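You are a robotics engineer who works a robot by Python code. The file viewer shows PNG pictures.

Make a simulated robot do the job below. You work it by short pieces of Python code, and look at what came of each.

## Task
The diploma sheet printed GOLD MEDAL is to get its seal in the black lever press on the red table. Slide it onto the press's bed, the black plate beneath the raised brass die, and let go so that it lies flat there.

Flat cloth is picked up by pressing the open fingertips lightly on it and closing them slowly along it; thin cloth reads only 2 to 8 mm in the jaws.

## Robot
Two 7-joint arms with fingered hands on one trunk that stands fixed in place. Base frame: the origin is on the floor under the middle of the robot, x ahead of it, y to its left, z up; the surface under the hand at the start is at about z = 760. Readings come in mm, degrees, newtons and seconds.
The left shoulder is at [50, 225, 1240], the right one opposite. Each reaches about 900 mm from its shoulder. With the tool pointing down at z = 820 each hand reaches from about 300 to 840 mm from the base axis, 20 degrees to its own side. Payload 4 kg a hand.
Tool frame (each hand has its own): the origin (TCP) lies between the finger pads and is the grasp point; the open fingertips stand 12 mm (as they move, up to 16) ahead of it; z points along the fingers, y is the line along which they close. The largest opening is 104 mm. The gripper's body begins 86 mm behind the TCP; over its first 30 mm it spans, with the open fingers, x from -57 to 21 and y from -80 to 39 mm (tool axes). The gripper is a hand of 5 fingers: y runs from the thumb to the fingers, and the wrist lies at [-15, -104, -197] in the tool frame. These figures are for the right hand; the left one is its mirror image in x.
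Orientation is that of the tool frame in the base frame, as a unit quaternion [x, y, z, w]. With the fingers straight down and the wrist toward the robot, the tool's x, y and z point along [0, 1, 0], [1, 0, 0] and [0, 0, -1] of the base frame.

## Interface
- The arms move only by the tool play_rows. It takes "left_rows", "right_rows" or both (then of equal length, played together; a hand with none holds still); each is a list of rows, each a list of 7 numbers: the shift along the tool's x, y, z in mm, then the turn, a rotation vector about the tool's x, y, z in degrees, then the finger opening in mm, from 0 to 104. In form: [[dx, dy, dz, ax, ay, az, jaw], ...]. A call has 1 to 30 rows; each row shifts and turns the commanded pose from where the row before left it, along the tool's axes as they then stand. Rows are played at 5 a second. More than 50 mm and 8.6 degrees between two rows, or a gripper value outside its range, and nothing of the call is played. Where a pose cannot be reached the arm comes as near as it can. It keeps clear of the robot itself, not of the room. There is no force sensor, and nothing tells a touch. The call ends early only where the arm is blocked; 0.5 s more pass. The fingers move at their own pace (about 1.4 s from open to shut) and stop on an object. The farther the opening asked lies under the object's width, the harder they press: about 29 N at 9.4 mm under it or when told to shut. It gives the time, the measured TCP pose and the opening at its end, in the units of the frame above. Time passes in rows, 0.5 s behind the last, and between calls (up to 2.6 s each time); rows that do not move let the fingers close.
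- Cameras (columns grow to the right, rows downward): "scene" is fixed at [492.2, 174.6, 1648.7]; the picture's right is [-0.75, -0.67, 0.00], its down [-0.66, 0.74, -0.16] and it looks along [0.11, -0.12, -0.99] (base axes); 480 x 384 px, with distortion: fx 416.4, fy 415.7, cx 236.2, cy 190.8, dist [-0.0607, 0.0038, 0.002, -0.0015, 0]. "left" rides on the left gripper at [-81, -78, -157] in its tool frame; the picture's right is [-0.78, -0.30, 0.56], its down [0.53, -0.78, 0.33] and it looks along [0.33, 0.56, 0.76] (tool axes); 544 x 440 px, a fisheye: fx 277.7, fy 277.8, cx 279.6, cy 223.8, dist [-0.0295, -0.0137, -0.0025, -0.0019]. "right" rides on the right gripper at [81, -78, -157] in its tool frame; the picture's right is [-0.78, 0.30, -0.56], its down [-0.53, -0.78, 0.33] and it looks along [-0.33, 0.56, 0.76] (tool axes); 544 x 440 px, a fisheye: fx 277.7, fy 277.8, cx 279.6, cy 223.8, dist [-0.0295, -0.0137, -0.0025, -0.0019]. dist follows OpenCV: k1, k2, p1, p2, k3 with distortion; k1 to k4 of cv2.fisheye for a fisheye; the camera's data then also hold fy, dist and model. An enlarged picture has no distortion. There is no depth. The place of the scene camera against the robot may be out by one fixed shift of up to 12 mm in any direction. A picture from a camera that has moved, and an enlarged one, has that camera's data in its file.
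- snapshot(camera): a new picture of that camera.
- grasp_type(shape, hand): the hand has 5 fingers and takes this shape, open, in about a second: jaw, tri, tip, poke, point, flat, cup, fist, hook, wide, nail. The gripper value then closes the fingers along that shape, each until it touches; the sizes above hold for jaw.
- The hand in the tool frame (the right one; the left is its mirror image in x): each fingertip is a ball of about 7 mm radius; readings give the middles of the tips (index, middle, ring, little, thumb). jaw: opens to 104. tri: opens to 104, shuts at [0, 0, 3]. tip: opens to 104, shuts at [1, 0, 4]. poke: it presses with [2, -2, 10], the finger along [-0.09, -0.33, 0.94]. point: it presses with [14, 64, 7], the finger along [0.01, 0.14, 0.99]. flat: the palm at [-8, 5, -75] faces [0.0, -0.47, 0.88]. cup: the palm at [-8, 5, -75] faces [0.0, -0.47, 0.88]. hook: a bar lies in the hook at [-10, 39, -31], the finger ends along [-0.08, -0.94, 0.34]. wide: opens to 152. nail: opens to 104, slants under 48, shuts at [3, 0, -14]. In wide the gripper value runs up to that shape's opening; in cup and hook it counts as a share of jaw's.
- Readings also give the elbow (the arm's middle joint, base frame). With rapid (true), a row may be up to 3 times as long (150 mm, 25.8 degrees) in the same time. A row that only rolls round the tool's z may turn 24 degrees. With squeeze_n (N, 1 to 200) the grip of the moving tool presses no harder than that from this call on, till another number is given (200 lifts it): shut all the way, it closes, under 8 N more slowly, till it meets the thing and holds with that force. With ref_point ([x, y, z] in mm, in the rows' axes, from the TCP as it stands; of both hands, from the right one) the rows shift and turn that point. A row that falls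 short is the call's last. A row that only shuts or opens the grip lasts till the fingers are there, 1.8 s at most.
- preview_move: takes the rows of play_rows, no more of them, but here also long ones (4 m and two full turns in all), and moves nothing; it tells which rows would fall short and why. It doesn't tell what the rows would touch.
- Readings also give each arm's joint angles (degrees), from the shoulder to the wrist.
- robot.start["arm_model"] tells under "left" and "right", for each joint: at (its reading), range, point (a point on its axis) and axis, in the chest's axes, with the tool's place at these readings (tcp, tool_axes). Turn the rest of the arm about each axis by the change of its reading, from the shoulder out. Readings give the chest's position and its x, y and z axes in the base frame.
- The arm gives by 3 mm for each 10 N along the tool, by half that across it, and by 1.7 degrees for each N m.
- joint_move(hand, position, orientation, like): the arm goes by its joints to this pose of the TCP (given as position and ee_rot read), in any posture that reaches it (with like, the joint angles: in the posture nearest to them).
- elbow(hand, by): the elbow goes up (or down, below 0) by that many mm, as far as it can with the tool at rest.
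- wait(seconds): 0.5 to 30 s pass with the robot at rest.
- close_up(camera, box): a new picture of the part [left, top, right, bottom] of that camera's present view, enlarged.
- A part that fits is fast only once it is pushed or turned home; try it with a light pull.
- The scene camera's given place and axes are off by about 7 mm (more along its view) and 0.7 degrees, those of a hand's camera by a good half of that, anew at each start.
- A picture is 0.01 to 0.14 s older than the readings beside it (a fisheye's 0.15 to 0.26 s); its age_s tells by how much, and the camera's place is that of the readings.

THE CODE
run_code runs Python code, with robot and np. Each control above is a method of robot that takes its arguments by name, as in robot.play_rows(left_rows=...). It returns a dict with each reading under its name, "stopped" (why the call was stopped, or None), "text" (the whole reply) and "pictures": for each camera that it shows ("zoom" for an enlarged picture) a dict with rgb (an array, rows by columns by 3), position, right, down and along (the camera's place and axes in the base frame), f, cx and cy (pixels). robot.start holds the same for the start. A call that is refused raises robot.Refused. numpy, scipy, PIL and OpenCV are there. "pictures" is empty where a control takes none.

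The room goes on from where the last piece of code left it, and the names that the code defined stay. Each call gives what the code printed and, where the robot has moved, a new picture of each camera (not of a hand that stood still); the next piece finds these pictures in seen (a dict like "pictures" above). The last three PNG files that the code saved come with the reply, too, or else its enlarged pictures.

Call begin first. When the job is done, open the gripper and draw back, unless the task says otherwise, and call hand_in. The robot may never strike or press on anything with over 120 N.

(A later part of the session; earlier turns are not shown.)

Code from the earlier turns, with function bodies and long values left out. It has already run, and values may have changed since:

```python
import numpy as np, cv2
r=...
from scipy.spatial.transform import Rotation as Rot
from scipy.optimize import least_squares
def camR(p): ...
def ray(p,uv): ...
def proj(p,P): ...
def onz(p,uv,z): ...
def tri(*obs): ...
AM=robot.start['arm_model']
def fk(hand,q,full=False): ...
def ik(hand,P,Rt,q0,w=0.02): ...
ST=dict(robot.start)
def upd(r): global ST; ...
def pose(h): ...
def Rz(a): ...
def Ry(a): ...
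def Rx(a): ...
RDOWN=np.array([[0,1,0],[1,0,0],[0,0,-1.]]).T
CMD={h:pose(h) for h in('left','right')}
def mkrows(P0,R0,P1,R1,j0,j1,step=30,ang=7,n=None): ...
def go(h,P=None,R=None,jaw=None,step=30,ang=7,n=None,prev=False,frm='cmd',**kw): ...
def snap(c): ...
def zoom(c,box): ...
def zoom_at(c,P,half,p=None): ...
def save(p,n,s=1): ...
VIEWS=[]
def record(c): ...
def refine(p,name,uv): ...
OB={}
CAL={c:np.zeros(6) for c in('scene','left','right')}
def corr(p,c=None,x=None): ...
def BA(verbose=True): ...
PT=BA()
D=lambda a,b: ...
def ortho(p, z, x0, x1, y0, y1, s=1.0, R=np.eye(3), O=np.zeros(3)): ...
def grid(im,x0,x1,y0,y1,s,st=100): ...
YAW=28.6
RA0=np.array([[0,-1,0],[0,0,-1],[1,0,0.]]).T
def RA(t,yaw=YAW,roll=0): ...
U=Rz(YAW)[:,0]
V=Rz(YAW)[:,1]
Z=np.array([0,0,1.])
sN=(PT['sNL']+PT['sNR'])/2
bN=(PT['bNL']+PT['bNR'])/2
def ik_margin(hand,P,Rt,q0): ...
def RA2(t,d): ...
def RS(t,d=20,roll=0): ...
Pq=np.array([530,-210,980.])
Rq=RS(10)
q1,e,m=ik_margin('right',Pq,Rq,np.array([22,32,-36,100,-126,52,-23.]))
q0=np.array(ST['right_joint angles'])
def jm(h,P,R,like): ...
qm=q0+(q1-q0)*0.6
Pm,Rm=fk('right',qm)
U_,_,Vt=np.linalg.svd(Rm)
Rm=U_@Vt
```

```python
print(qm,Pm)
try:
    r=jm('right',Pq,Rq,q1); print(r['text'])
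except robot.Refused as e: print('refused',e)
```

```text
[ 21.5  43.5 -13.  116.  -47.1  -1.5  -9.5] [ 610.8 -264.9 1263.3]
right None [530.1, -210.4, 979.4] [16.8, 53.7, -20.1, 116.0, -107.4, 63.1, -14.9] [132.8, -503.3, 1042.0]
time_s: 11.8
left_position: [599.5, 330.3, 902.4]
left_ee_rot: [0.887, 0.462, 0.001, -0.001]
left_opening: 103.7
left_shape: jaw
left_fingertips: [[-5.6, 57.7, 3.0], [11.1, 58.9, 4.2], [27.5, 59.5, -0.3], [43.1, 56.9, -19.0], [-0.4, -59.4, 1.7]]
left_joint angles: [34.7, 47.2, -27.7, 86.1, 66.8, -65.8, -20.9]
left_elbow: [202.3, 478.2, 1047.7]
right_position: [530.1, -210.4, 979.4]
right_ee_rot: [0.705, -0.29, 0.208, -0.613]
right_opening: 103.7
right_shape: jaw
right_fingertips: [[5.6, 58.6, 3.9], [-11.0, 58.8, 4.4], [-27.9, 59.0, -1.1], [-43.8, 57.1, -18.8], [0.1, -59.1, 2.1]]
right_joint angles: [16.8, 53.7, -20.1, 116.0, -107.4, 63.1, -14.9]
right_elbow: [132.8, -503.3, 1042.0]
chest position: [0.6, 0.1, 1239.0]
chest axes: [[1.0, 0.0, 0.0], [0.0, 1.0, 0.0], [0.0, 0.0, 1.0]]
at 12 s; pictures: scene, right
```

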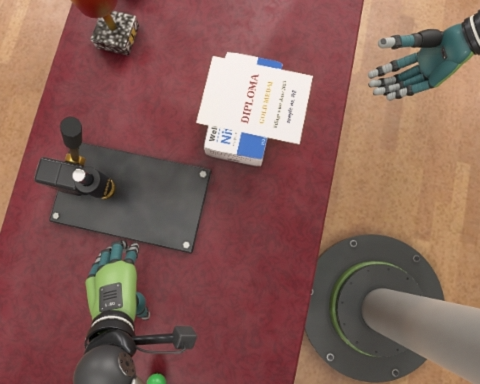

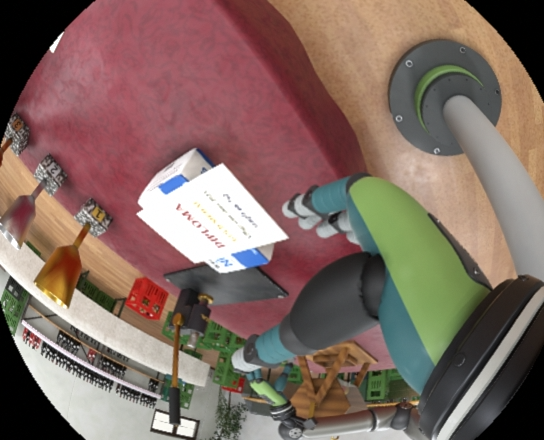

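```python
record('right')
RL=Rz(-25)@Ry(-45)@RDOWN
go('left',[520,330,880],RL,jaw=5,prev=True)
go('left',[520,330,880],RL,jaw=5)
record('left')
go('right',[540,60,920],RS(10),jaw=0,prev=True)
```

```text
every row is in reach
left fingertips at the last pose, as now bent (base frame): [[557.0, 307.0, 919.0], [565.0, 322.0, 919.0], [570.0, 338.0, 922.0], [563.0, 358.0, 934.0], [483.0, 348.0, 837.0]]
left at [519.4 331.8 880.8] err [-0.6  1.8  0.8] rot err [-0.  -0.1  0.2] open 5.7 q [-13.7, 36.2, 6.6, 102.1, 107.2, -24.3, -72.2]
every row is in reach
right fingertips at the last pose, as now bent (base frame): [[538.0, 53.0, 862.0], [525.0, 65.0, 862.0], [510.0, 74.0, 863.0], [487.0, 70.0, 869.0], [550.0, 67.0, 977.0]]
at 14 s; pictures: scene, left
```

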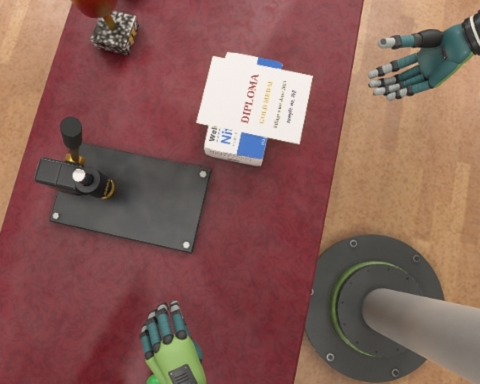

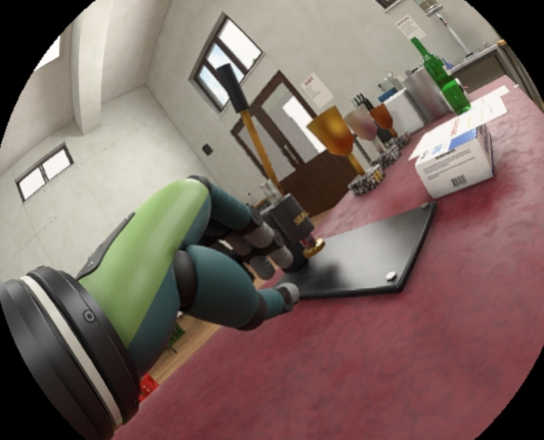

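```python
def level(p,P,fov_mm,size=(900,640),up=np.array([0,0,1.])):
    P=np.array(P,float); al=P-p['position']; dist=np.linalg.norm(al); al=al/dist
    r=np.cross(al,up); r/=np.linalg.norm(r); dn=np.cross(al,r); W,H=size; f=W*dist/fov_mm
    q=dict(position=p['position'],right=r,down=dn,along=al,f=f,cx=W/2,cy=H/2)
    xx,yy=np.meshgrid(np.arange(W),np.arange(H))
    D_=((xx.ravel()-W/2)/f)[:,None]*r+((yy.ravel()-H/2)/f)[:,None]*dn+al
    uv=proj(p,p['position']+D_*dist).astype(np.float32).reshape(H,W,2)
    q['rgb']=cv2.remap(p['rgb'],uv[...,0],uv[...,1],cv2.INTER_CUBIC); return q
def look(c,P,fov_mm,size=(900,640),up=np.array([0,0,1.])):
    p=corr(snap(c),c); P=np.array(P,float)
    q=level(p,P,fov_mm,(int(size[0]/10),int(size[1]/10)),up); W,H=q['rgb'].shape[1],q['rgb'].shape[0]
    cs=ray(q,[(0,0),(W,0),(0,H),(W,H),(W/2,0),(W/2,H),(0,H/2),(W,H/2)]); uv=proj(p,p['position']+cs*300)
    Hh,Ww=p['rgb'].shape[:2]; lo=np.clip(uv.min(0),0,[Ww,Hh]); hi=np.clip(uv.max(0),0,[Ww,Hh])
    z=corr(zoom(c,[*np.floor(lo),*np.ceil(hi)]),c)
    return level(z,P,fov_mm,size,up)
def mark(q,Ps,col=(0,255,0),r=3):
    im=q['rgb'] if isinstance(q,dict) else q
    for u in np.atleast_2d(proj(q,Ps)): cv2.circle(im,(int(round(u[0])),int(round(u[1]))),r,col,1)
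    return q
def tips(h):
    P,R=pose(h); return P+np.array(ST[h+'_fingertips'])@R.T
go('right',[480,-100,960],RS(5),jaw=20); go('right',[520,100,900],RS(0,30),jaw=0)
upd(robot.wait(seconds=0.5)); print(ST['right_fingertips'])
record('right')
qa=look('left',[790,260,810],220); save(qa,'a')
qb=look('left',pose('right')[0]-pose('right')[1][:,2]*50,260); save(mark(qb,tips('right')),'b')
```

```text
right at [480.6 -98.5 960.7] err [0.6 1.5 0.7] rot err [-0.3  0.1 -0. ] open 23.8 q [12.3, 42.5, -29.2, 127.7, -132.0, 61.4, -0.2]
right at [518.7 102.3 903.4] err [-1.3  2.3  3.4] rot err [ 0.2 -0.   0.1] open 0.5 q [22.8, 15.3, -47.2, 102.9, -144.9, 53.6, -8.6]
[[6.9, 4.0, 3.5], [-10.4, 2.5, 3.8], [-26.7, 4.2, 1.3], [-42.5, 6.2, -11.3], [-1.1, -0.4, 0.7]]
at 20 s; pictures: scene, right, a.png, b.png
```

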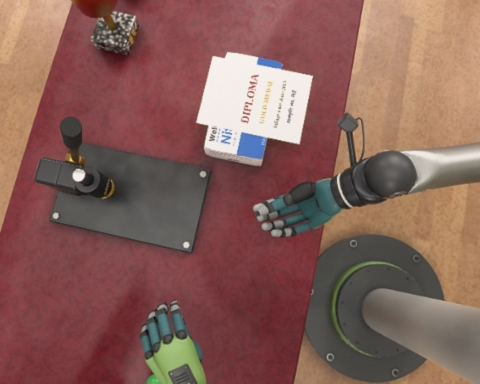

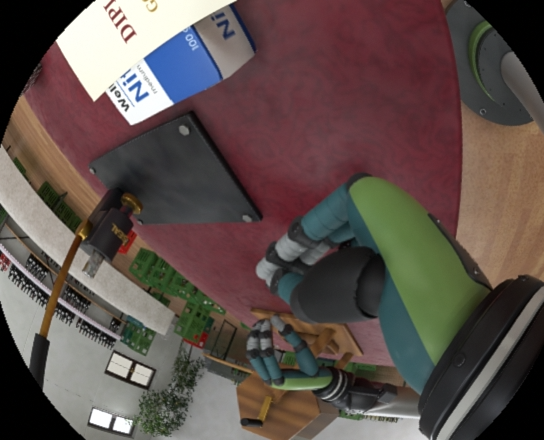

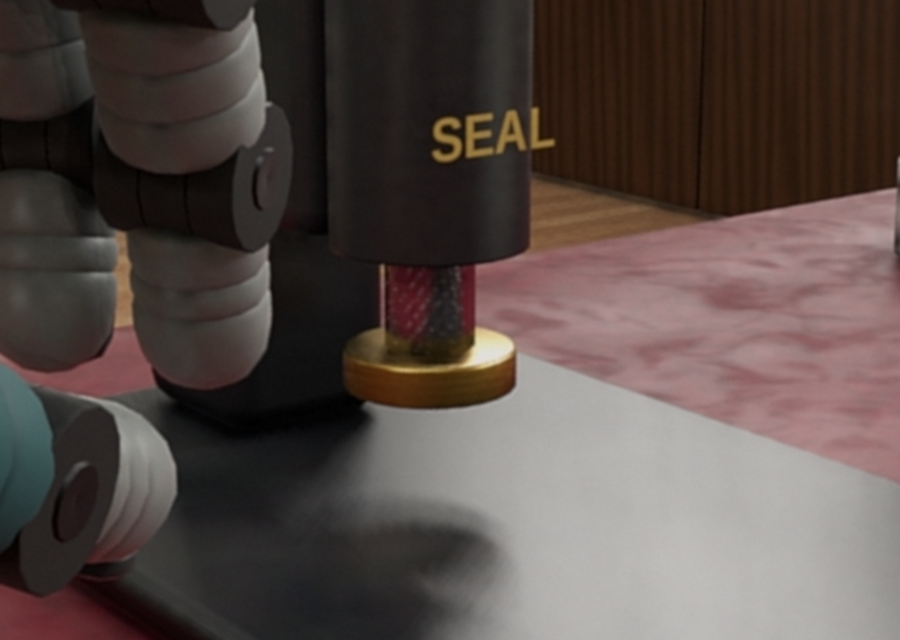

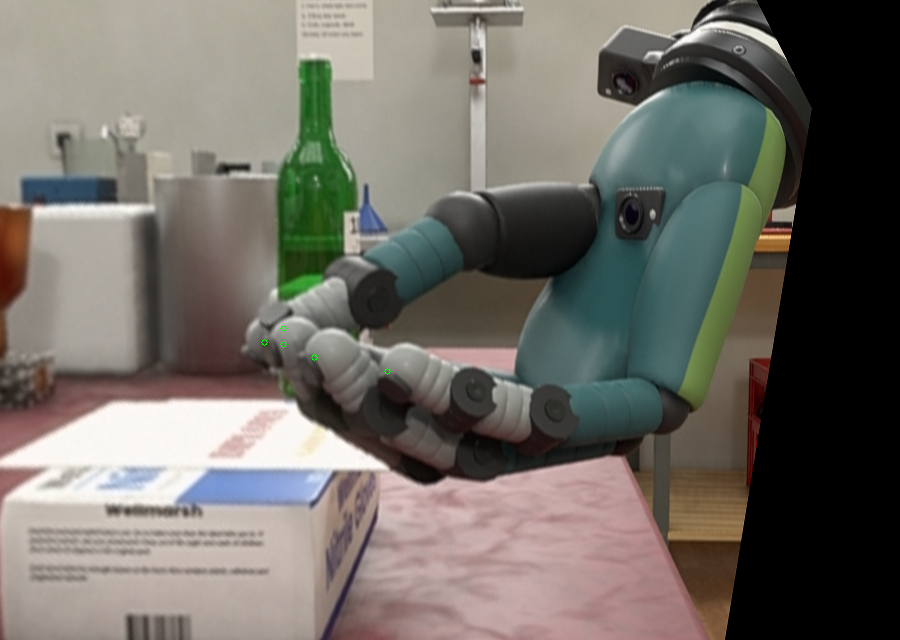

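```python
print([(i,p['cam']) for i,p in enumerate(VIEWS)])
NEW={7:dict(bNR=(141,97),bNL=(90,68),bFR=(202,44),sNL=(126,171),sNR=(214,224),sFR=(257,136),sFL=(189,92)),
8:dict(sNR=(224,163),sNL=(289,239),sFR=(137,213),bNL=(279,295)),
9:dict(bNL=(391,276),bNR=(427,207)),
10:dict(bNR=(184,130),bNL=(247,218),bFR=(93,171),sFL=(94,100))}
tiles=[]
for i,o in NEW.items():
    row=[]
    for k,uv in o.items():
        try: u=refine(VIEWS[i],k,uv)
        except Exception as e: u=np.array(uv,float)
        OB[i,k]=u; pr=proj(corr(VIEWS[i]),PT[k]); print(i,k,u,pr)
        M=np.array([[6,0,60-6*u[0]],[0,6,60-6*u[1]]]); t=cv2.warpAffine(VIEWS[i]['rgb'],M,(120,120),flags=cv2.INTER_CUBIC)
        cv2.drawMarker(t,(60,60),(0,255,0),cv2.MARKER_CROSS,12,1); cv2.putText(t,f'{i}{k}',(2,12),0,0.45,(0,255,255),1); row.append(t)
    row+=[np.zeros((120,120,3),np.uint8)]*(7-len(row)); tiles.append(np.hstack(row))
save(np.vstack(tiles),'a')
qb=look('left',bN,260); save(qb,'b')
qc=look('right',bN+U*100,380); save(qc,'c')
```

```text
[(0, 'scene'), (1, 'left'), (2, 'right'), (3, 'left'), (4, 'right'), (5, 'left'), (6, 'right'), (7, 'right'), (8, 'right'), (9, 'left'), (10, 'right')]
7 bNR [138.6  94.9] [140.5  92.5]
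7 bNL [88.2 66.5] [89.9 64.2]
7 bFR [202.8  43. ] [204.9  41.6]
7 sNL [124.6 171.4] [126.3 168.6]
7 sNR [212.8 224.6] [213.5 220.7]
7 sFR [256.8 133.5] [258.2 131.5]
7 sFL [191.7  91. ] [193.4  89. ]
8 sNR [221.9 162.4] [219.1 159. ]
8 sNL [288.4 237.5] [286.8 234. ]
8 sFR [135.6 213.5] [133.4 209.7]
8 bNL [280.5 296.5] [280.1 295.2]
9 bNL [387.7 273.1] [389.  271.9]
9 bNR [425.6 206.3] [422.7 202.9]
10 bNR [183.4 129.7] [181.8 127.6]
10 bNL [246.6 218.3] [245.8 216.4]
10 bFR [ 91.4 171. ] [ 95.5 167.2]
10 sFL [ 93.6 100.9] [92.7 99.1]
at 24 s; pictures: a.png, b.png, c.png
```

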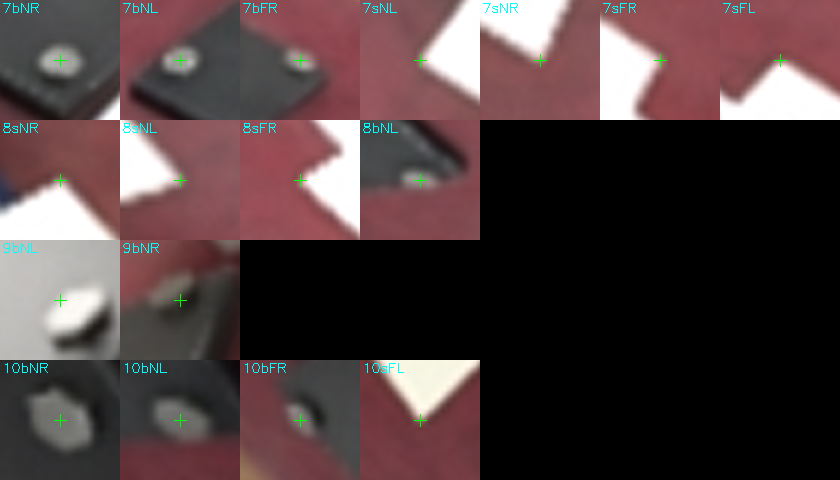

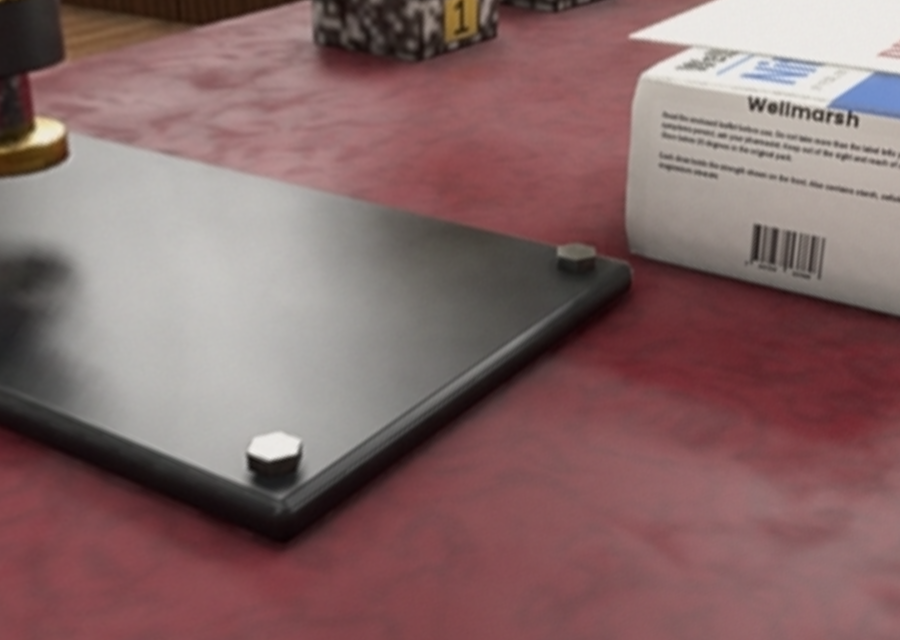

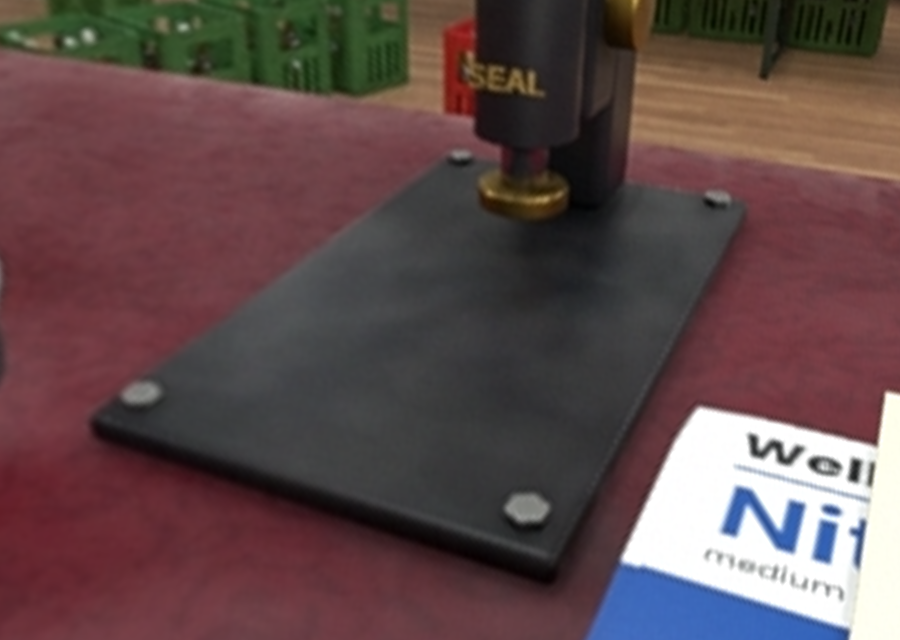

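```python
def addobs(i,q,d):
    for k,u in d.items(): OB[i,k]=proj(corr(VIEWS[i]),q['position']+ray(q,u)*300)
addobs(9,qb,dict(bNL=(275,444),bNR=(577,251),sFL=(629,37)))
addobs(10,qc,dict(bNL=(142,392),bNR=(526,508),bFL=(460,155),bFR=(717,197),die=(523,203)))
addobs(9,qa,dict(die=(430,389)))
del OB[8,'bNL']
raw=lambda i,q,u: proj(corr(VIEWS[i]),q['position']+ray(q,u)*300)
ex={'cNLb':[(9,raw(9,qb,(283,541))),(10,raw(10,qc,(96,436)))],'cNRb':[(9,raw(9,qb,(632,289))),(10,raw(10,qc,(550,580)))],
    'colFL':[(9,raw(9,qa,(237,431)))],'colFR':[(9,raw(9,qa,(368,405))),(10,raw(10,qc,(597,207)))]}
PT=BA()
for a_,b_ in[('bNR','bNL'),('bFR','bFL'),('bNR','bFR'),('bNL','bFL'),('sNR','sNL'),('sFR','sFL'),('sNR','sFR'),('sNL','sFL')]: print(a_,b_,D(a_,b_))
for k,o in ex.items():
    if len(o)>1: print(k,tri(*[(corr(VIEWS[i]),u) for i,u in o]))
    print(k,[onz(corr(VIEWS[i]),u,773) for i,u in o])
for (i,k),u in OB.items():
    e=proj(corr(VIEWS[i]),PT[k])-u
    if np.abs(e).max()>1.2: print(i,k,e)
```

```text
rms 0.6945605566635075 max 2.308167932218339 {'scene': [-6.3, 9.21, 7.45, -0.22, -0.54, 0.85], 'left': [-1.89, 1.58, -5.01, 0.38, 0.1, -0.05], 'right': [4.84, 1.48, 2.11, -0.09, -0.29, 0.04]}
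bFL [842.3 378.4 777.3] [1.5 1.7 1.6]
bFR [921.4 249.2 772.8] [3.7 3.3 2.7]
bNL [592.4 242.1 777.7] [0.8 1.  1.1]
bNR [665.5 108.5 777.1] [0.8 0.8 1. ]
die [795.3 265.6 794.8] [1.4 1.3 1.2]
sFL [737.   41.9 827.3] [0.9 0.8 1. ]
sFR [809.5 -90.6 826.1] [1.1 0.8 1.2]
sNL [549.  -60.2 827. ] [0.8 0.7 1.1]
sNR [ 620.7 -192.2  826.6] [0.9 0.7 1.2]
bNR bNL (np.float64(152.3), np.float64(118.7))
bFR bFL (np.float64(151.5), np.float64(121.5))
bNR bFR (np.float64(292.0), np.float64(28.8))
bNL bFL (np.float64(284.7), np.float64(28.6))
sNR sNL (np.float64(150.2), np.float64(118.5))
sFR sFL (np.float64(151.1), np.float64(118.7))
sNR sFR (np.float64(214.3), np.float64(28.3))
sNL sFL (np.float64(214.0), np.float64(28.5))
cNLb (array([574.8, 248.3, 761. ]), array([0.7, 0.7]))
cNLb [array([557. , 253.9, 773. ]), array([571.4, 231.6, 773. ])]
cNRb (array([660. ,  90.2, 761.3]), array([1.4, 1.4]))
cNRb [array([635.5, 107. , 773. ]), array([653.1,  82.6, 773. ])]
colFL [array([828.9, 312.1, 773. ])]
colFR (array([856.9, 275. , 771.9]), array([2.3, 2.3]))
colFR [array([846.1, 275.6, 773. ]), array([859.4, 277.3, 773. ])]
4 bNR [2.4 1.1]
4 bNL [2.7 0.5]
4 bFR [2.5 1.9]
4 sFL [2.4 2. ]
4 sFR [1.3 2.1]
4 sNL [1.8 0.1]
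5 bNR [1.  1.7]
5 bNL [0.9 2.2]
5 sNL [1.1 1.4]
6 bNR [-4.2  3.4]
6 bFR [-4.5  1.2]
6 sFL [-3.9  2.3]
6 sFR [-2.8  1.4]
6 sNR [-0.2  3.3]
6 sNL [-1.7  4.7]
7 bNR [ 1.7 -1.7]
7 bNL [ 1.5 -1.8]
7 bFR [ 1.9 -1.4]
7 sNL [ 1.6 -2.1]
7 sNR [ 0.6 -2.6]
7 sFR [ 1.  -1.5]
7 sFL [ 1.4 -1.4]
8 sNR [-0.6 -1.4]
9 bNL [-0.6 -1.2]
at 24 s; pictures: none, as the robot has not moved
```

```python
import inspect
upd(robot.wait(seconds=1.0))
for h in('left','right'): print(h,pose(h)[0],CMD[h][0])
record('left'); record('right'); iL,iR=len(VIEWS)-2,len(VIEWS)-1
print(VIEWS[9]['position'],VIEWS[iL]['position'],VIEWS[10]['position'],VIEWS[iR]['position'],qb['position'],corr(VIEWS[iL])['position'])
for i in(4,6,7,8,9): VIEWS[i]['loose']=6
def BA(verbose=True):
    names=sorted({k for _,k in OB}); nv=len(VIEWS)
    X0=[tri(*[(corr(VIEWS[i]),u) for (i,k),u in OB.items() if k==n])[0] for n in names]
    cams=['scene','left','right']
    def f(x):
        C=x[:18].reshape(3,6); V=x[18:18+6*nv].reshape(nv,6); X=x[18+6*nv:].reshape(-1,3); r=[]
        ps=[corr(p,x=C[cams.index(p['cam'])]+V[i]) for i,p in enumerate(VIEWS)]
        for (i,k),u in OB.items(): r+=list((proj(ps[i],X[names.index(k)])-u)/(0.35*ps[i].get('sig',1)))
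        r+=list(C[0]/[9,9,12,.5,.5,.5])+list(C[1]/[3,3,4,.3,.3,.3])+list(C[2]/[3,3,4,.3,.3,.3])
        for i,p in enumerate(VIEWS): r+=list(V[i]/(np.array([.7,.7,.7,.1,.1,.1])*(0.01 if p['cam']=='scene' else p.get('loose',1))))
        return np.array(r)
    s=least_squares(f,np.r_[np.zeros(18+6*nv),np.ravel(X0)])
    for j,c in enumerate(cams): CAL[c]=s.x[6*j:6*j+6]
    X=s.x[18+6*nv:].reshape(-1,3); sd=np.sqrt(np.diag(np.linalg.inv(s.jac.T@s.jac)))[18+6*nv:].reshape(-1,3)
    if verbose:
        print('rms',np.sqrt(np.mean(s.fun[:2*len(OB)]**2)),'max',np.abs(s.fun[:2*len(OB)]).max(),{c:np.round(v,2).tolist() for c,v in CAL.items()})
        for n,x,e in zip(names,X,sd): print(n,x,e)
        print(np.round(s.x[18:18+6*nv].reshape(nv,6),2).tolist())
    return dict(zip(names,X))
qb=look('left',bN,260); qa=look('left',[790,260,810],220)
for k in [k for k in OB if k[0]==9]: del OB[k]
save(qb,'a'); save(qa,'b')
qd=look('left',(PT['sNL']+PT['sFR'])/2,330); save(qd,'c')
```

```text
left [519.6 331.6 880.6] [520. 330. 880.]
right [518.6 102.2 903.4] [520. 100. 900.]
[333.4 328.5 936.4] [333.7 328.5 936.4] [507.1 -74.4 981. ] [507.1 -74.6 981. ] [326.4 330.6 937.8] [329.  331.4 937. ]
at 31 s; pictures: scene, a.png, b.png, c.png
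```

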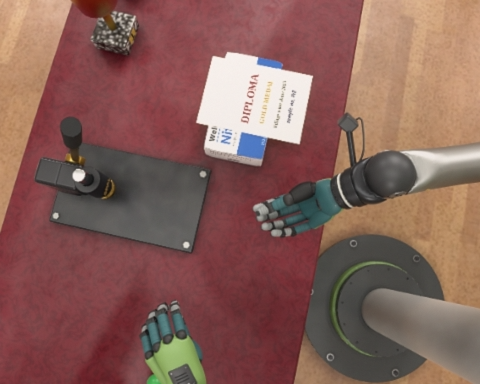

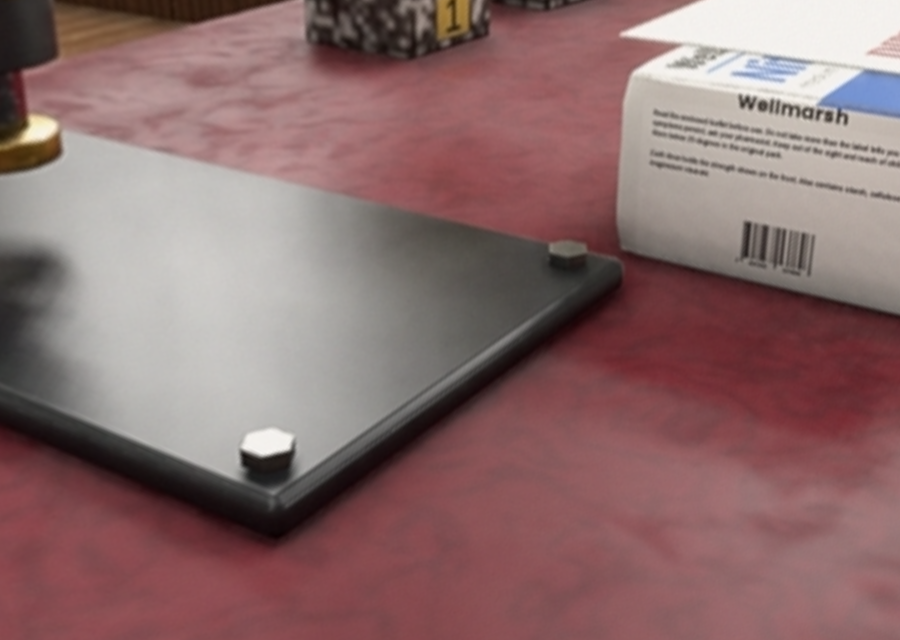

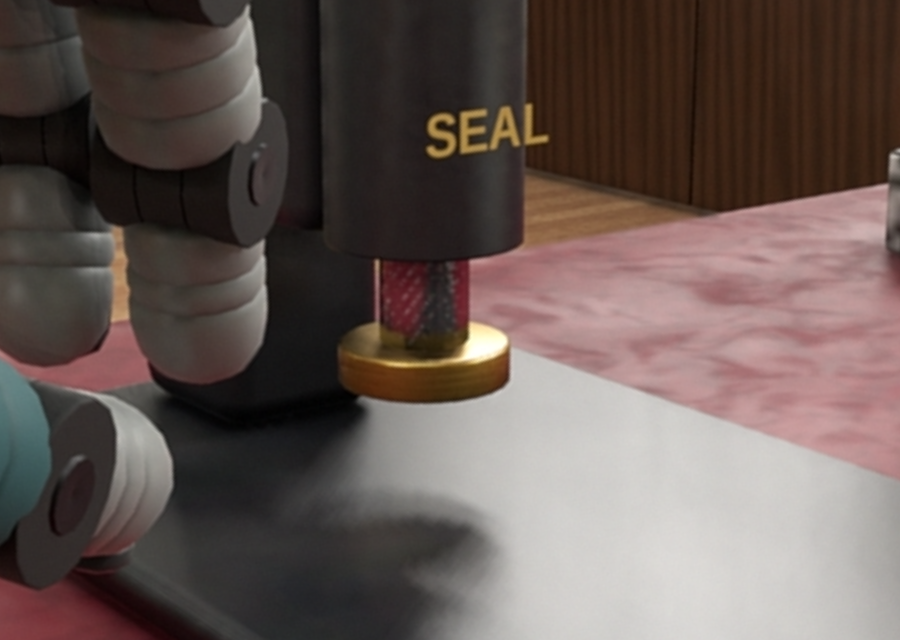

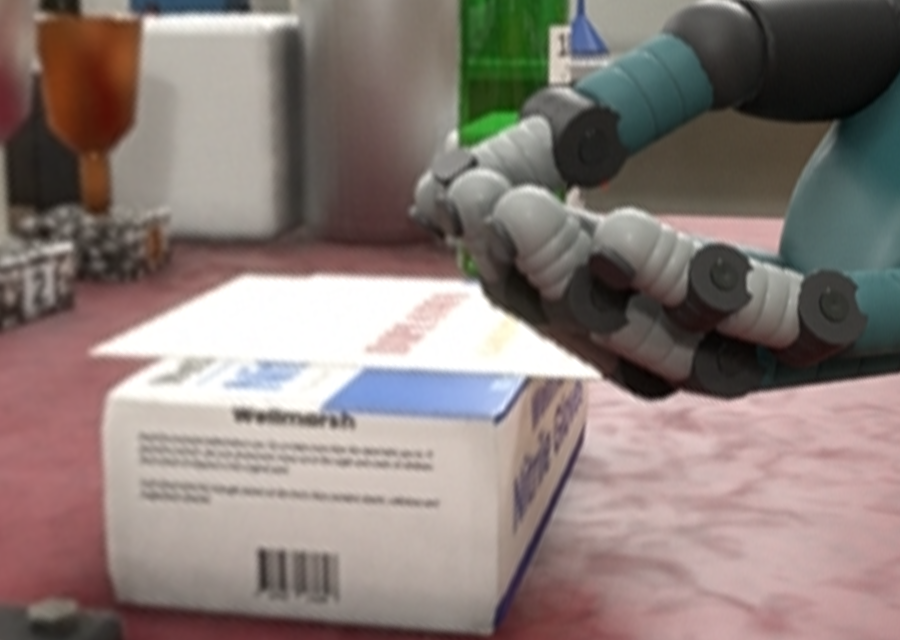

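```python
addobs(iL,qb,dict(bNL=(268,440),bNR=(568,247),sFL=(620,34)))
addobs(iL,qa,dict(die=(424,384))); addobs(iL,qd,dict(sFR=(243,276)))
PT=BA()
for a_,b_ in[('bNR','bNL'),('bFR','bFL'),('bNR','bFR'),('bNL','bFL'),('sNR','sNL'),('sFR','sFL'),('sNR','sFR'),('sNL','sFL')]: print(a_,b_,D(a_,b_))
sN=(PT['sNL']+PT['sNR'])/2; bN=(PT['bNL']+PT['bNR'])/2
def T(P): P=np.array(P,float); d=P-bN; return np.stack([d@U,d@V,P[...,2]],-1)
def W(u,v,z): P=bN+U*u+V*v; P[2]=z; return P
for k in PT: print(k,T(PT[k]))
print('box near edge top',T(onz(qd,(530,378),826)),T(onz(qd,(498,420),824)), 'bottom',T(onz(qd,(493,634),761)))
def gow(h,P=None,R=None,jaw=None,w=0.6,**kw):
    r=go(h,P,R,jaw,**kw); upd(robot.wait(seconds=w)); p,Rm=pose(h)
    print('  rest',T(p),'err',p-CMD[h][0],np.degrees(Rot.from_matrix(Rm@CMD[h][1].T).as_rotvec()),'open',ST[h+'_opening']); return r
CMD['right']=pose('right')
go('right',[490,-60,930],RS(5,20),jaw=40)
gow('right',sN-U*60+Z*50,RS(5,20),jaw=40)
record('right'); print(ST['right_fingertips'])
```

```text
rms 0.40818174443608746 max 1.9917817491616625 {'scene': [-6.28, 7.69, 14.02, -0.23, -0.52, 0.75], 'left': [-0.08, -0.27, -3.26, 0.26, 0.19, -0.07], 'right': [3.04, 0.29, 4.54, -0.02, -0.12, -0.17]}
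bFL [840.9 375.6 776.4] [1.7 1.9 1.8]
bFR [915.8 244.7 774.4] [4.1 3.5 3. ]
bNL [593.1 239.8 776.9] [0.9 1.1 1.2]
bNR [665.5 107.2 777. ] [0.9 0.9 1.2]
die [794.3 263.8 793.7] [1.5 1.3 1.4]
sFL [736.3  41.4 827.1] [1.  0.8 1.1]
sFR [808.5 -89.9 826.3] [1.4 1.  1.4]
sNL [550.1 -60.5 827.1] [1.  0.9 1.3]
sNR [ 621.8 -191.3  826.3] [1.2 1.2 1.5]
[[-0.0, 0.0, 0.0, -0.0, -0.0, 0.0], [0.17, -0.53, 0.04, 0.03, -0.01, -0.03], [0.02, 0.27, -0.02, -0.01, -0.01, -0.03], [0.08, 0.06, -0.21, 0.04, 0.1, -0.04], [1.32, -0.49, 2.89, -0.58, 0.05, 0.52], [-0.01, 0.94, -0.11, -0.08, 0.01, 0.06], [1.18, 1.72, -3.0, -0.06, -0.74, -0.74], [-0.47, -1.32, 3.19, 0.22, 0.11, 0.34], [-0.23, -0.33, -1.46, -0.07, -0.08, 0.09], [-0.0, 0.0, -0.0, -0.0, 0.0, -0.0], [0.09, -0.25, 0.12, 0.03, 0.02, 0.01], [-0.24, -0.48, 0.18, 0.04, -0.09, 0.0], [-0.0, 0.0, 0.0, 0.0, -0.0, -0.0]]
bNR bNL (np.float64(151.1), np.float64(118.6))
bFR bFL (np.float64(150.9), np.float64(119.8))
bNR bFR (np.float64(285.6), np.float64(28.8))
bNL bFL (np.float64(282.5), np.float64(28.7))
sNR sNL (np.float64(149.3), np.float64(118.7))
sFR sFL (np.float64(149.8), np.float64(118.8))
sNR sFR (np.float64(212.4), np.float64(28.5))
sNL sFL (np.float64(212.3), np.float64(28.7))
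bFL [282.5  76.2 776.4]
bFR [285.6 -74.7 774.4]
bNL [ -0.   75.5 776.9]
bNR [  0.  -75.5 777. ]
die [188.2   0.3 793.7]
sFL [  30.8 -167.2  827.1]
sFR [  31.2 -317.1  826.3]
sNL [-181.6 -167.5  827.1]
sNR [-181.2 -316.7  826.3]
box near edge top [-117.7 -163.1  826. ] [-115.5 -120.1  824. ] bottom [-115.1 -116.2  761. ]
right at [490.  -61.5 926. ] err [ 0.  -1.5 -4. ] rot err [-0.4  0.1  0.2] open 36.2 q [12.8, 35.4, -33.9, 122.3, -138.9, 60.3, -1.2]
right at [ 533.6 -158.7  874.2] err [ 0.4 -4.1 -2.5] rot err [-0.3 -0.1  0.2] open 38.7 q [11.8, 45.0, -30.4, 107.9, -119.1, 46.8, -20.3]
  rest [-242.9 -245.6  874.4] err [ 0.4 -3.8 -2.3] [-0.4 -0.   0.3] open 38.7
[[5.8, 26.8, 4.0], [-11.8, 27.8, 3.7], [-27.4, 26.9, 0.6], [-42.7, 29.3, -12.3], [0.6, -28.2, 3.1]]
at 37 s; pictures: scene, right
```

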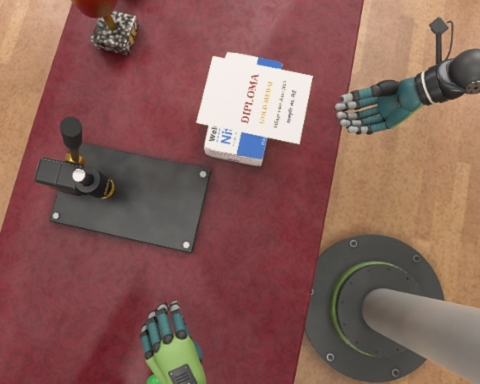

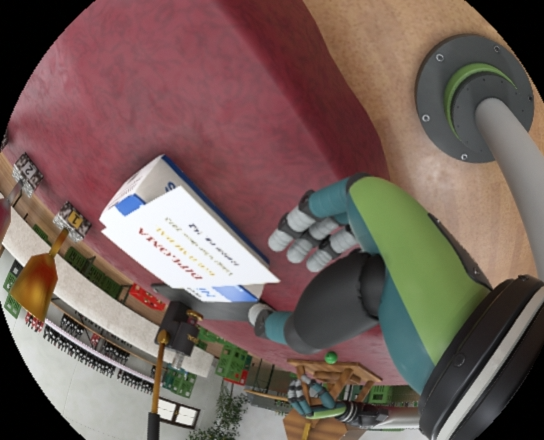

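```python
for d in(0,10,20,30):
    print('d',d)
    for u,z,t in[(-170,827,5),(35,818,13),(35,795,30),(35,788,40),(35,788,50),(-30,775,40),(-30,775,50)]:
        P=W(u,-242 if u==-170 else 0,z)
        q,e,m=ik_margin('right',P,RS(t,d),np.array([50,6,-80,71,-144,43,23.])); print('  ',u,z,t,f'e{e:.0f} m{m:.0f}',np.round(q).astype(int).tolist())
```

```text
d 0
   -170 827 5 e0 m8 [18, 31, -41, 99, -156, 45, 15]
   35 818 13 e0 m13 [65, -10, -102, 49, -141, 40, 58]
   35 795 30 e0 m2 [63, -21, -90, 26, -122, 51, 27]
   35 788 40 e23 m1 [65, -22, -90, 23, -113, 58, 21]
   35 788 50 e48 m1 [67, -22, -90, 22, -108, 66, 18]
   -30 775 40 e0 m11 [61, -12, -90, 44, -122, 64, 34]
   -30 775 50 e1 m1 [64, -22, -90, 24, -111, 69, 21]
d 10
   -170 827 5 e0 m25 [32, 42, -59, 96, -139, 33, 12]
   35 818 13 e0 m18 [59, -5, -90, 51, -137, 37, 35]
   35 795 30 e0 m6 [63, -17, -89, 29, -110, 48, 12]
   35 788 40 e17 m1 [65, -22, -90, 18, -101, 56, 5]
   35 788 50 e42 m1 [67, -22, -90, 18, -97, 64, 4]
   -30 775 40 e0 m15 [62, -8, -89, 46, -113, 60, 22]
   -30 775 50 e0 m5 [65, -18, -89, 26, -102, 68, 10]
d 20
   -170 827 5 e0 m49 [34, 43, -59, 91, -115, 32, -16]
   35 818 13 e0 m20 [60, -3, -89, 49, -118, 32, 12]
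   35 795 30 e0 m7 [64, -16, -89, 25, -95, 47, -8]
   35 788 40 e18 m1 [66, -22, -90, 13, -88, 56, -13]
   35 788 50 e43 m1 [67, -22, -90, 13, -87, 65, -10]
   -30 775 40 e0 m17 [62, -6, -89, 44, -101, 57, 6]
   -30 775 50 e0 m6 [65, -17, -89, 22, -91, 67, -5]
d 30
   -170 827 5 e0 m55 [23, 32, -34, 85, -107, 52, -45]
   35 818 13 e0 m19 [60, -4, -87, 43, -96, 33, -18]
   35 795 30 e3 m1 [64, -22, -85, 7, -78, 52, -35]
   35 788 40 e27 m1 [66, -22, -90, 8, -76, 59, -29]
   35 788 50 e51 m1 [67, -22, -90, 8, -77, 67, -23]
   -30 775 40 e0 m16 [63, -7, -89, 37, -88, 58, -13]
   -30 775 50 e4 m1 [65, -22, -85, 7, -83, 70, -25]
at 37 s; pictures: none, as the robot has not moved
```

```python
def goc(h,P=None,R=None,jaw=None,w=0.6,**kw):
    # move by the difference to the measured pose
    CMD[h]=pose(h); return gow(h,P,R,jaw,w,**kw)
DD=10
goc('right',W(-215,-242,826.7),RS(5,DD),jaw=28,step=15)
goc('right',W(-212,-242,826.7),RS(5,DD),jaw=28)
record('right'); print(ST['right_fingertips']); print(T(tips('right')))
qa=look('left',W(-190,-242,820),220); save(mark(qa,tips('right')),'a'); save(mark(qa,[PT['sNL'],PT['sNR']],(255,0,0)),'a')
qb=look('right',W(-190,-242,826),240); save(mark(mark(qb,tips('right')),[PT['sNL'],PT['sNR']],(255,0,0)),'b')
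qc=look('scene',W(-170,-242,826),300,up=U); save(mark(mark(qc,tips('right')),[PT['sNL'],PT['sNR']],(255,0,0)),'c')
```

```text
right at [ 556.6 -139.1  825.3] err [ 0.2  2.8 -1.4] rot err [ 0.2 -0.3 -0.1] open 29.2 q [9.5, 34.3, -30.8, 102.4, -138.4, 44.2, -8.8]
  rest [-213.4 -239.7  825.3] err [ 0.3  2.8 -1.4] [ 0.2 -0.2 -0. ] open 28.4
right at [ 559.8 -140.8  827.9] err [ 0.8 -0.3  1.2] rot err [-0.2  0.2 -0. ] open 28.4 q [10.3, 34.3, -30.9, 102.2, -138.1, 45.1, -8.7]
  rest [-211.4 -242.8  827.9] err [ 0.9 -0.4  1.2] [-0.2  0.3 -0.1] open 28.4
[[5.9, 20.3, 3.9], [-10.9, 22.7, 4.6], [-27.0, 22.2, 0.2], [-44.3, 23.4, -12.5], [0.2, -22.3, 3.1]]
[[-208.5 -248.   807.2]
 [-210.9 -231.3  805. ]
 [-217.9 -216.2  806.2]
 [-233.4 -201.3  806.4]
 [-206.3 -242.5  849.8]]
at 40 s; pictures: scene, right, a.png, b.png, c.png
```

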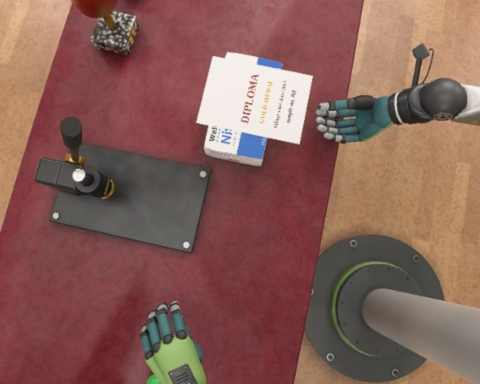

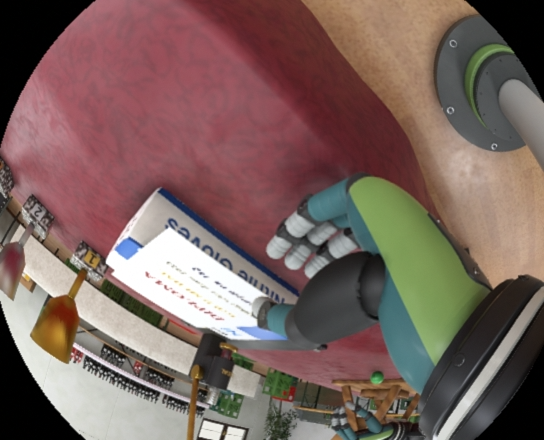

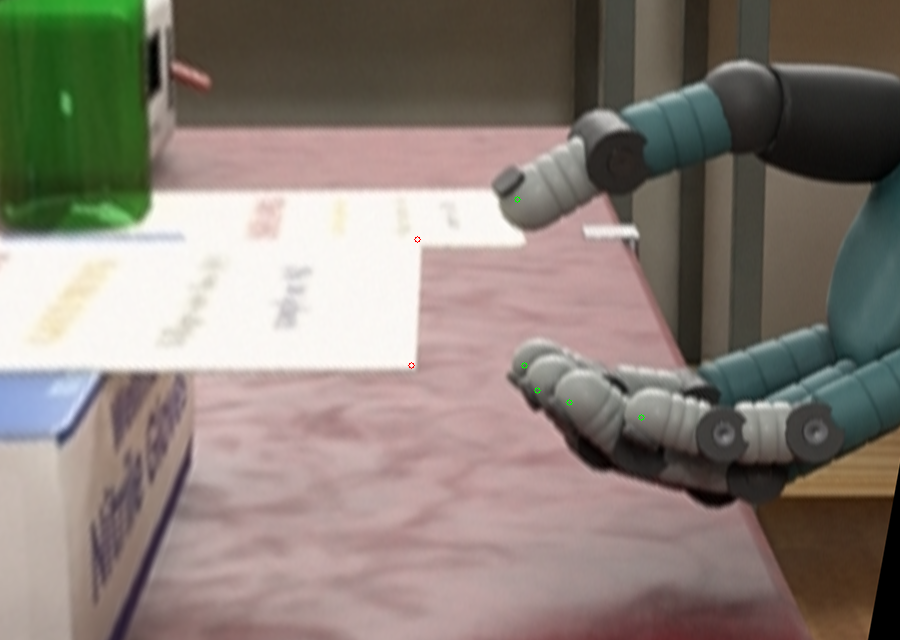

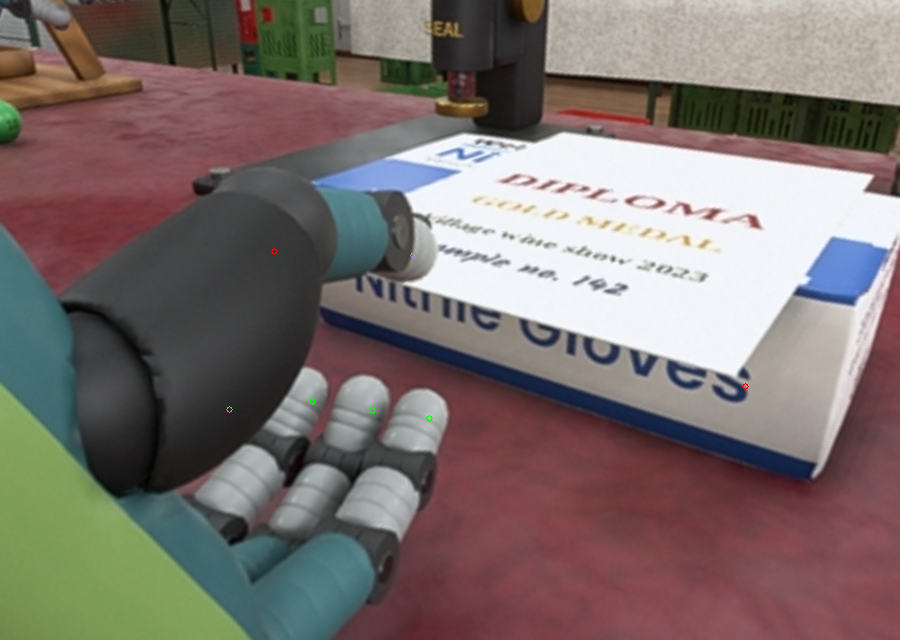

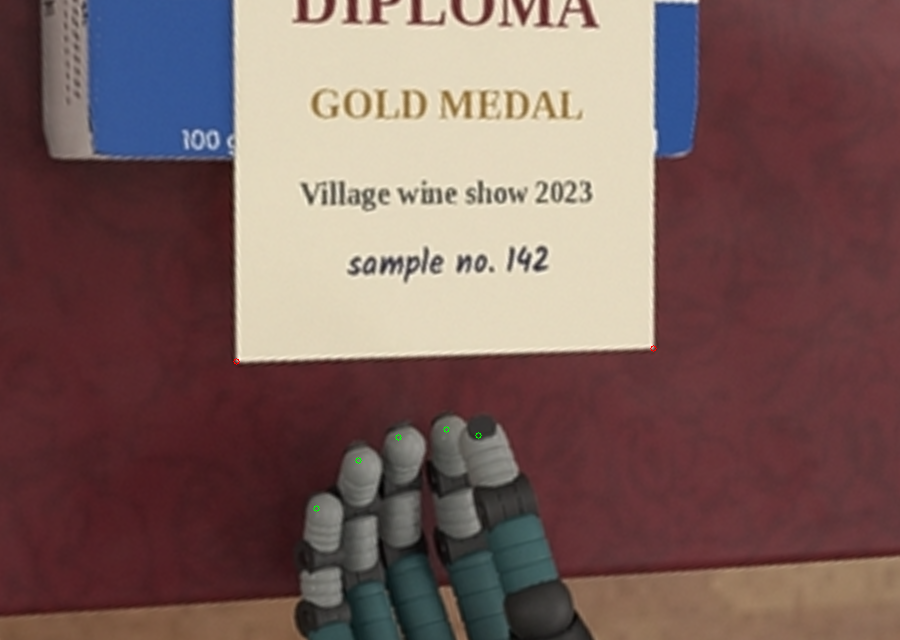

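```python
goc('right',W(-171,-242,826.7),RS(5,DD),jaw=28,step=10)
goc('right',W(-171,-242,826.7),RS(5,DD),jaw=10,n=3,squeeze_n=12)
print(ST['right_fingertips']); print(T(tips('right')))
qa=look('left',W(-170,-242,820),160); save(mark(mark(qa,tips('right')),[PT['sNL'],PT['sNR']],(255,0,0)),'a')
qb=look('right',W(-170,-242,826),200); save(mark(mark(qb,tips('right')),[PT['sNL'],PT['sNR']],(255,0,0)),'b')
```

```text
right at [ 595.  -121.   828.7] err [ 0.  -0.2  2. ] rot err [ 0.2 -0.2 -0. ] open 28.4 q [16.0, 29.7, -32.8, 95.4, -137.9, 45.4, -10.5]
  rest [-170.6 -242.1  828.7] err [0.4 0.1 2. ] [ 0.2 -0.2 -0. ] open 28.4
right at [ 595.4 -121.7  824.8] err [ 0.4 -0.9 -1.9] rot err [ 0.2 -0.3  0. ] open 15.1 q [15.9, 29.6, -32.9, 95.1, -137.9, 44.9, -10.7]
  rest [-171.1 -243.   824.8] err [ 0.4 -1.  -1.9] [ 0.2 -0.2 -0. ] open 11.2
[[6.2, 10.3, 3.5], [-10.6, 12.5, 2.7], [-26.9, 12.1, 0.2], [-43.5, 13.6, -12.4], [-0.8, -6.6, 0.8]]
[[-167.5 -248.5  814.2]
 [-171.3 -232.1  812.3]
 [-176.6 -216.5  813.1]
 [-191.9 -202.3  812.9]
 [-169.9 -242.1  831.3]]
at 43 s; pictures: scene, right, a.png, b.png
```

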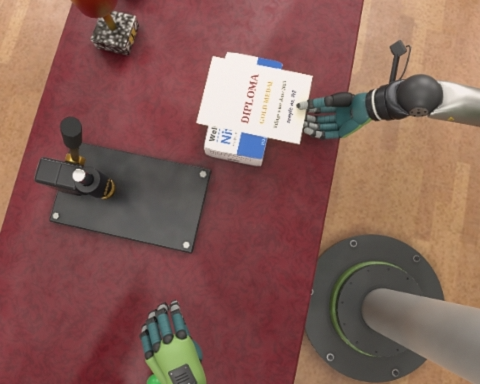

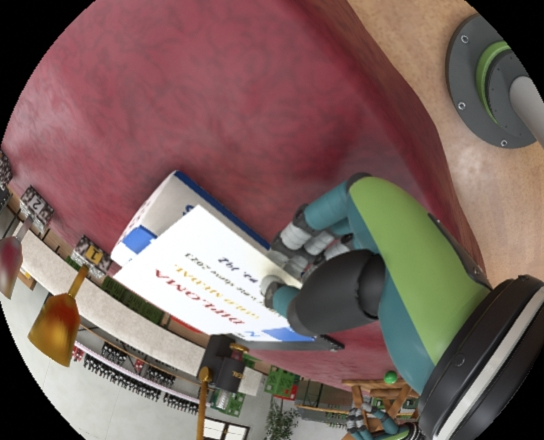

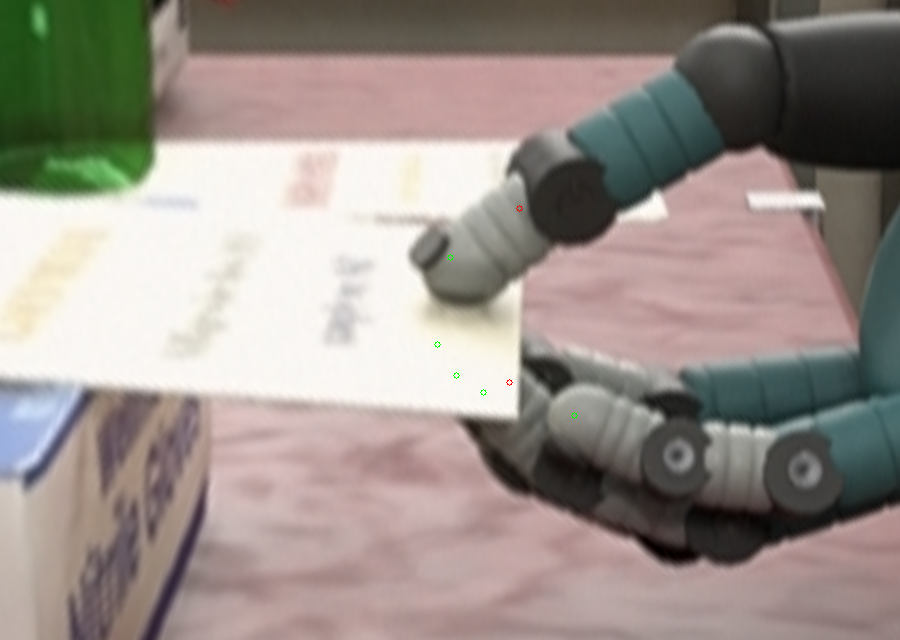

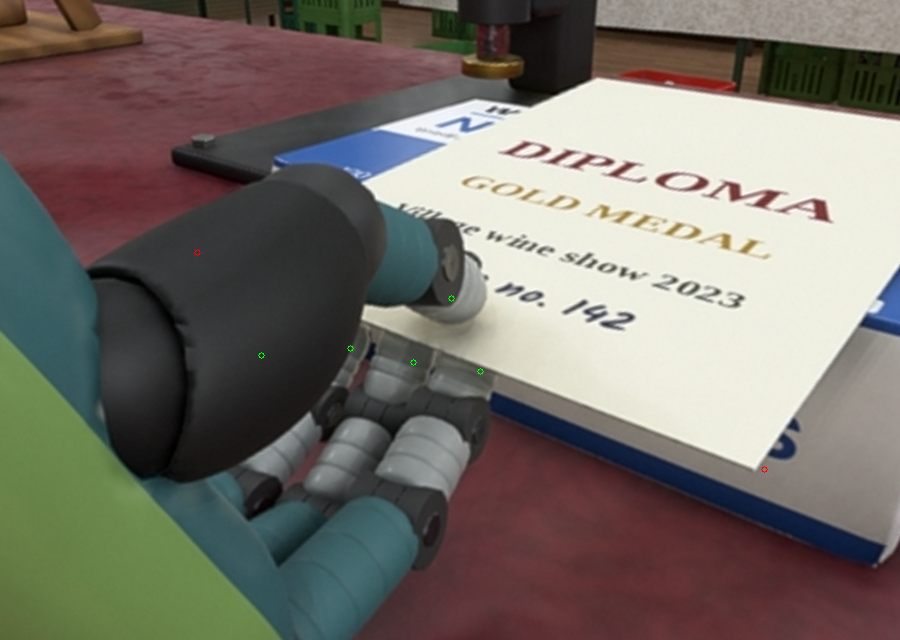

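```python
def rel(h,dP=(0,0,0),dR=None,jaw=None,w=0.6,**kw):
    P,R=pose(h); CMD[h]=(P,R)
    d=U*dP[0]+V*dP[1]+Z*dP[2]
    return gow(h,P+d,R if dR is None else dR@R,jaw,w,**kw)
rel('right',(0,0,2),jaw=17,n=2,w=0.5)
rel('right',(4,0,1),jaw=17,n=2,w=0.5)
print(ST['right_fingertips']); print(T(tips('right')))
qa=look('left',W(-170,-242,820),160); save(mark(mark(qa,tips('right')),[PT['sNL'],PT['sNR']],(255,0,0)),'a')
qb=look('right',W(-170,-242,826),200); save(mark(mark(qb,tips('right')),[PT['sNL'],PT['sNR']],(255,0,0)),'b')
```

```text
right at [ 594.5 -122.   826.9] err [-0.9 -0.2  0.1] rot err [0. 0. 0.] open 15.5 q [16.0, 29.8, -32.8, 95.3, -137.7, 45.2, -10.7]
  rest [-171.8 -242.5  827. ] err [-0.9  0.1  0.2] [0. 0. 0.] open 15.5
right at [ 599.  -118.6  828.1] err [1.  1.2 0.1] rot err [0. 0. 0.] open 15.5 q [16.5, 29.3, -33.0, 94.7, -137.9, 45.3, -10.7]
  rest [-166.3 -241.9  828. ] err [1.1 1.3 0. ] [0. 0. 0.] open 15.5
[[6.3, 14.5, 4.4], [-10.2, 15.4, 3.8], [-27.7, 15.2, 0.2], [-42.8, 18.8, -12.3], [0.0, -15.9, 2.8]]
[[-162.1 -247.3  813.1]
 [-165.6 -231.2  812.5]
 [-172.1 -214.6  813.3]
 [-187.3 -201.9  810.9]
 [-162.2 -241.5  843.6]]
at 46 s; pictures: scene, right, a.png, b.png
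```

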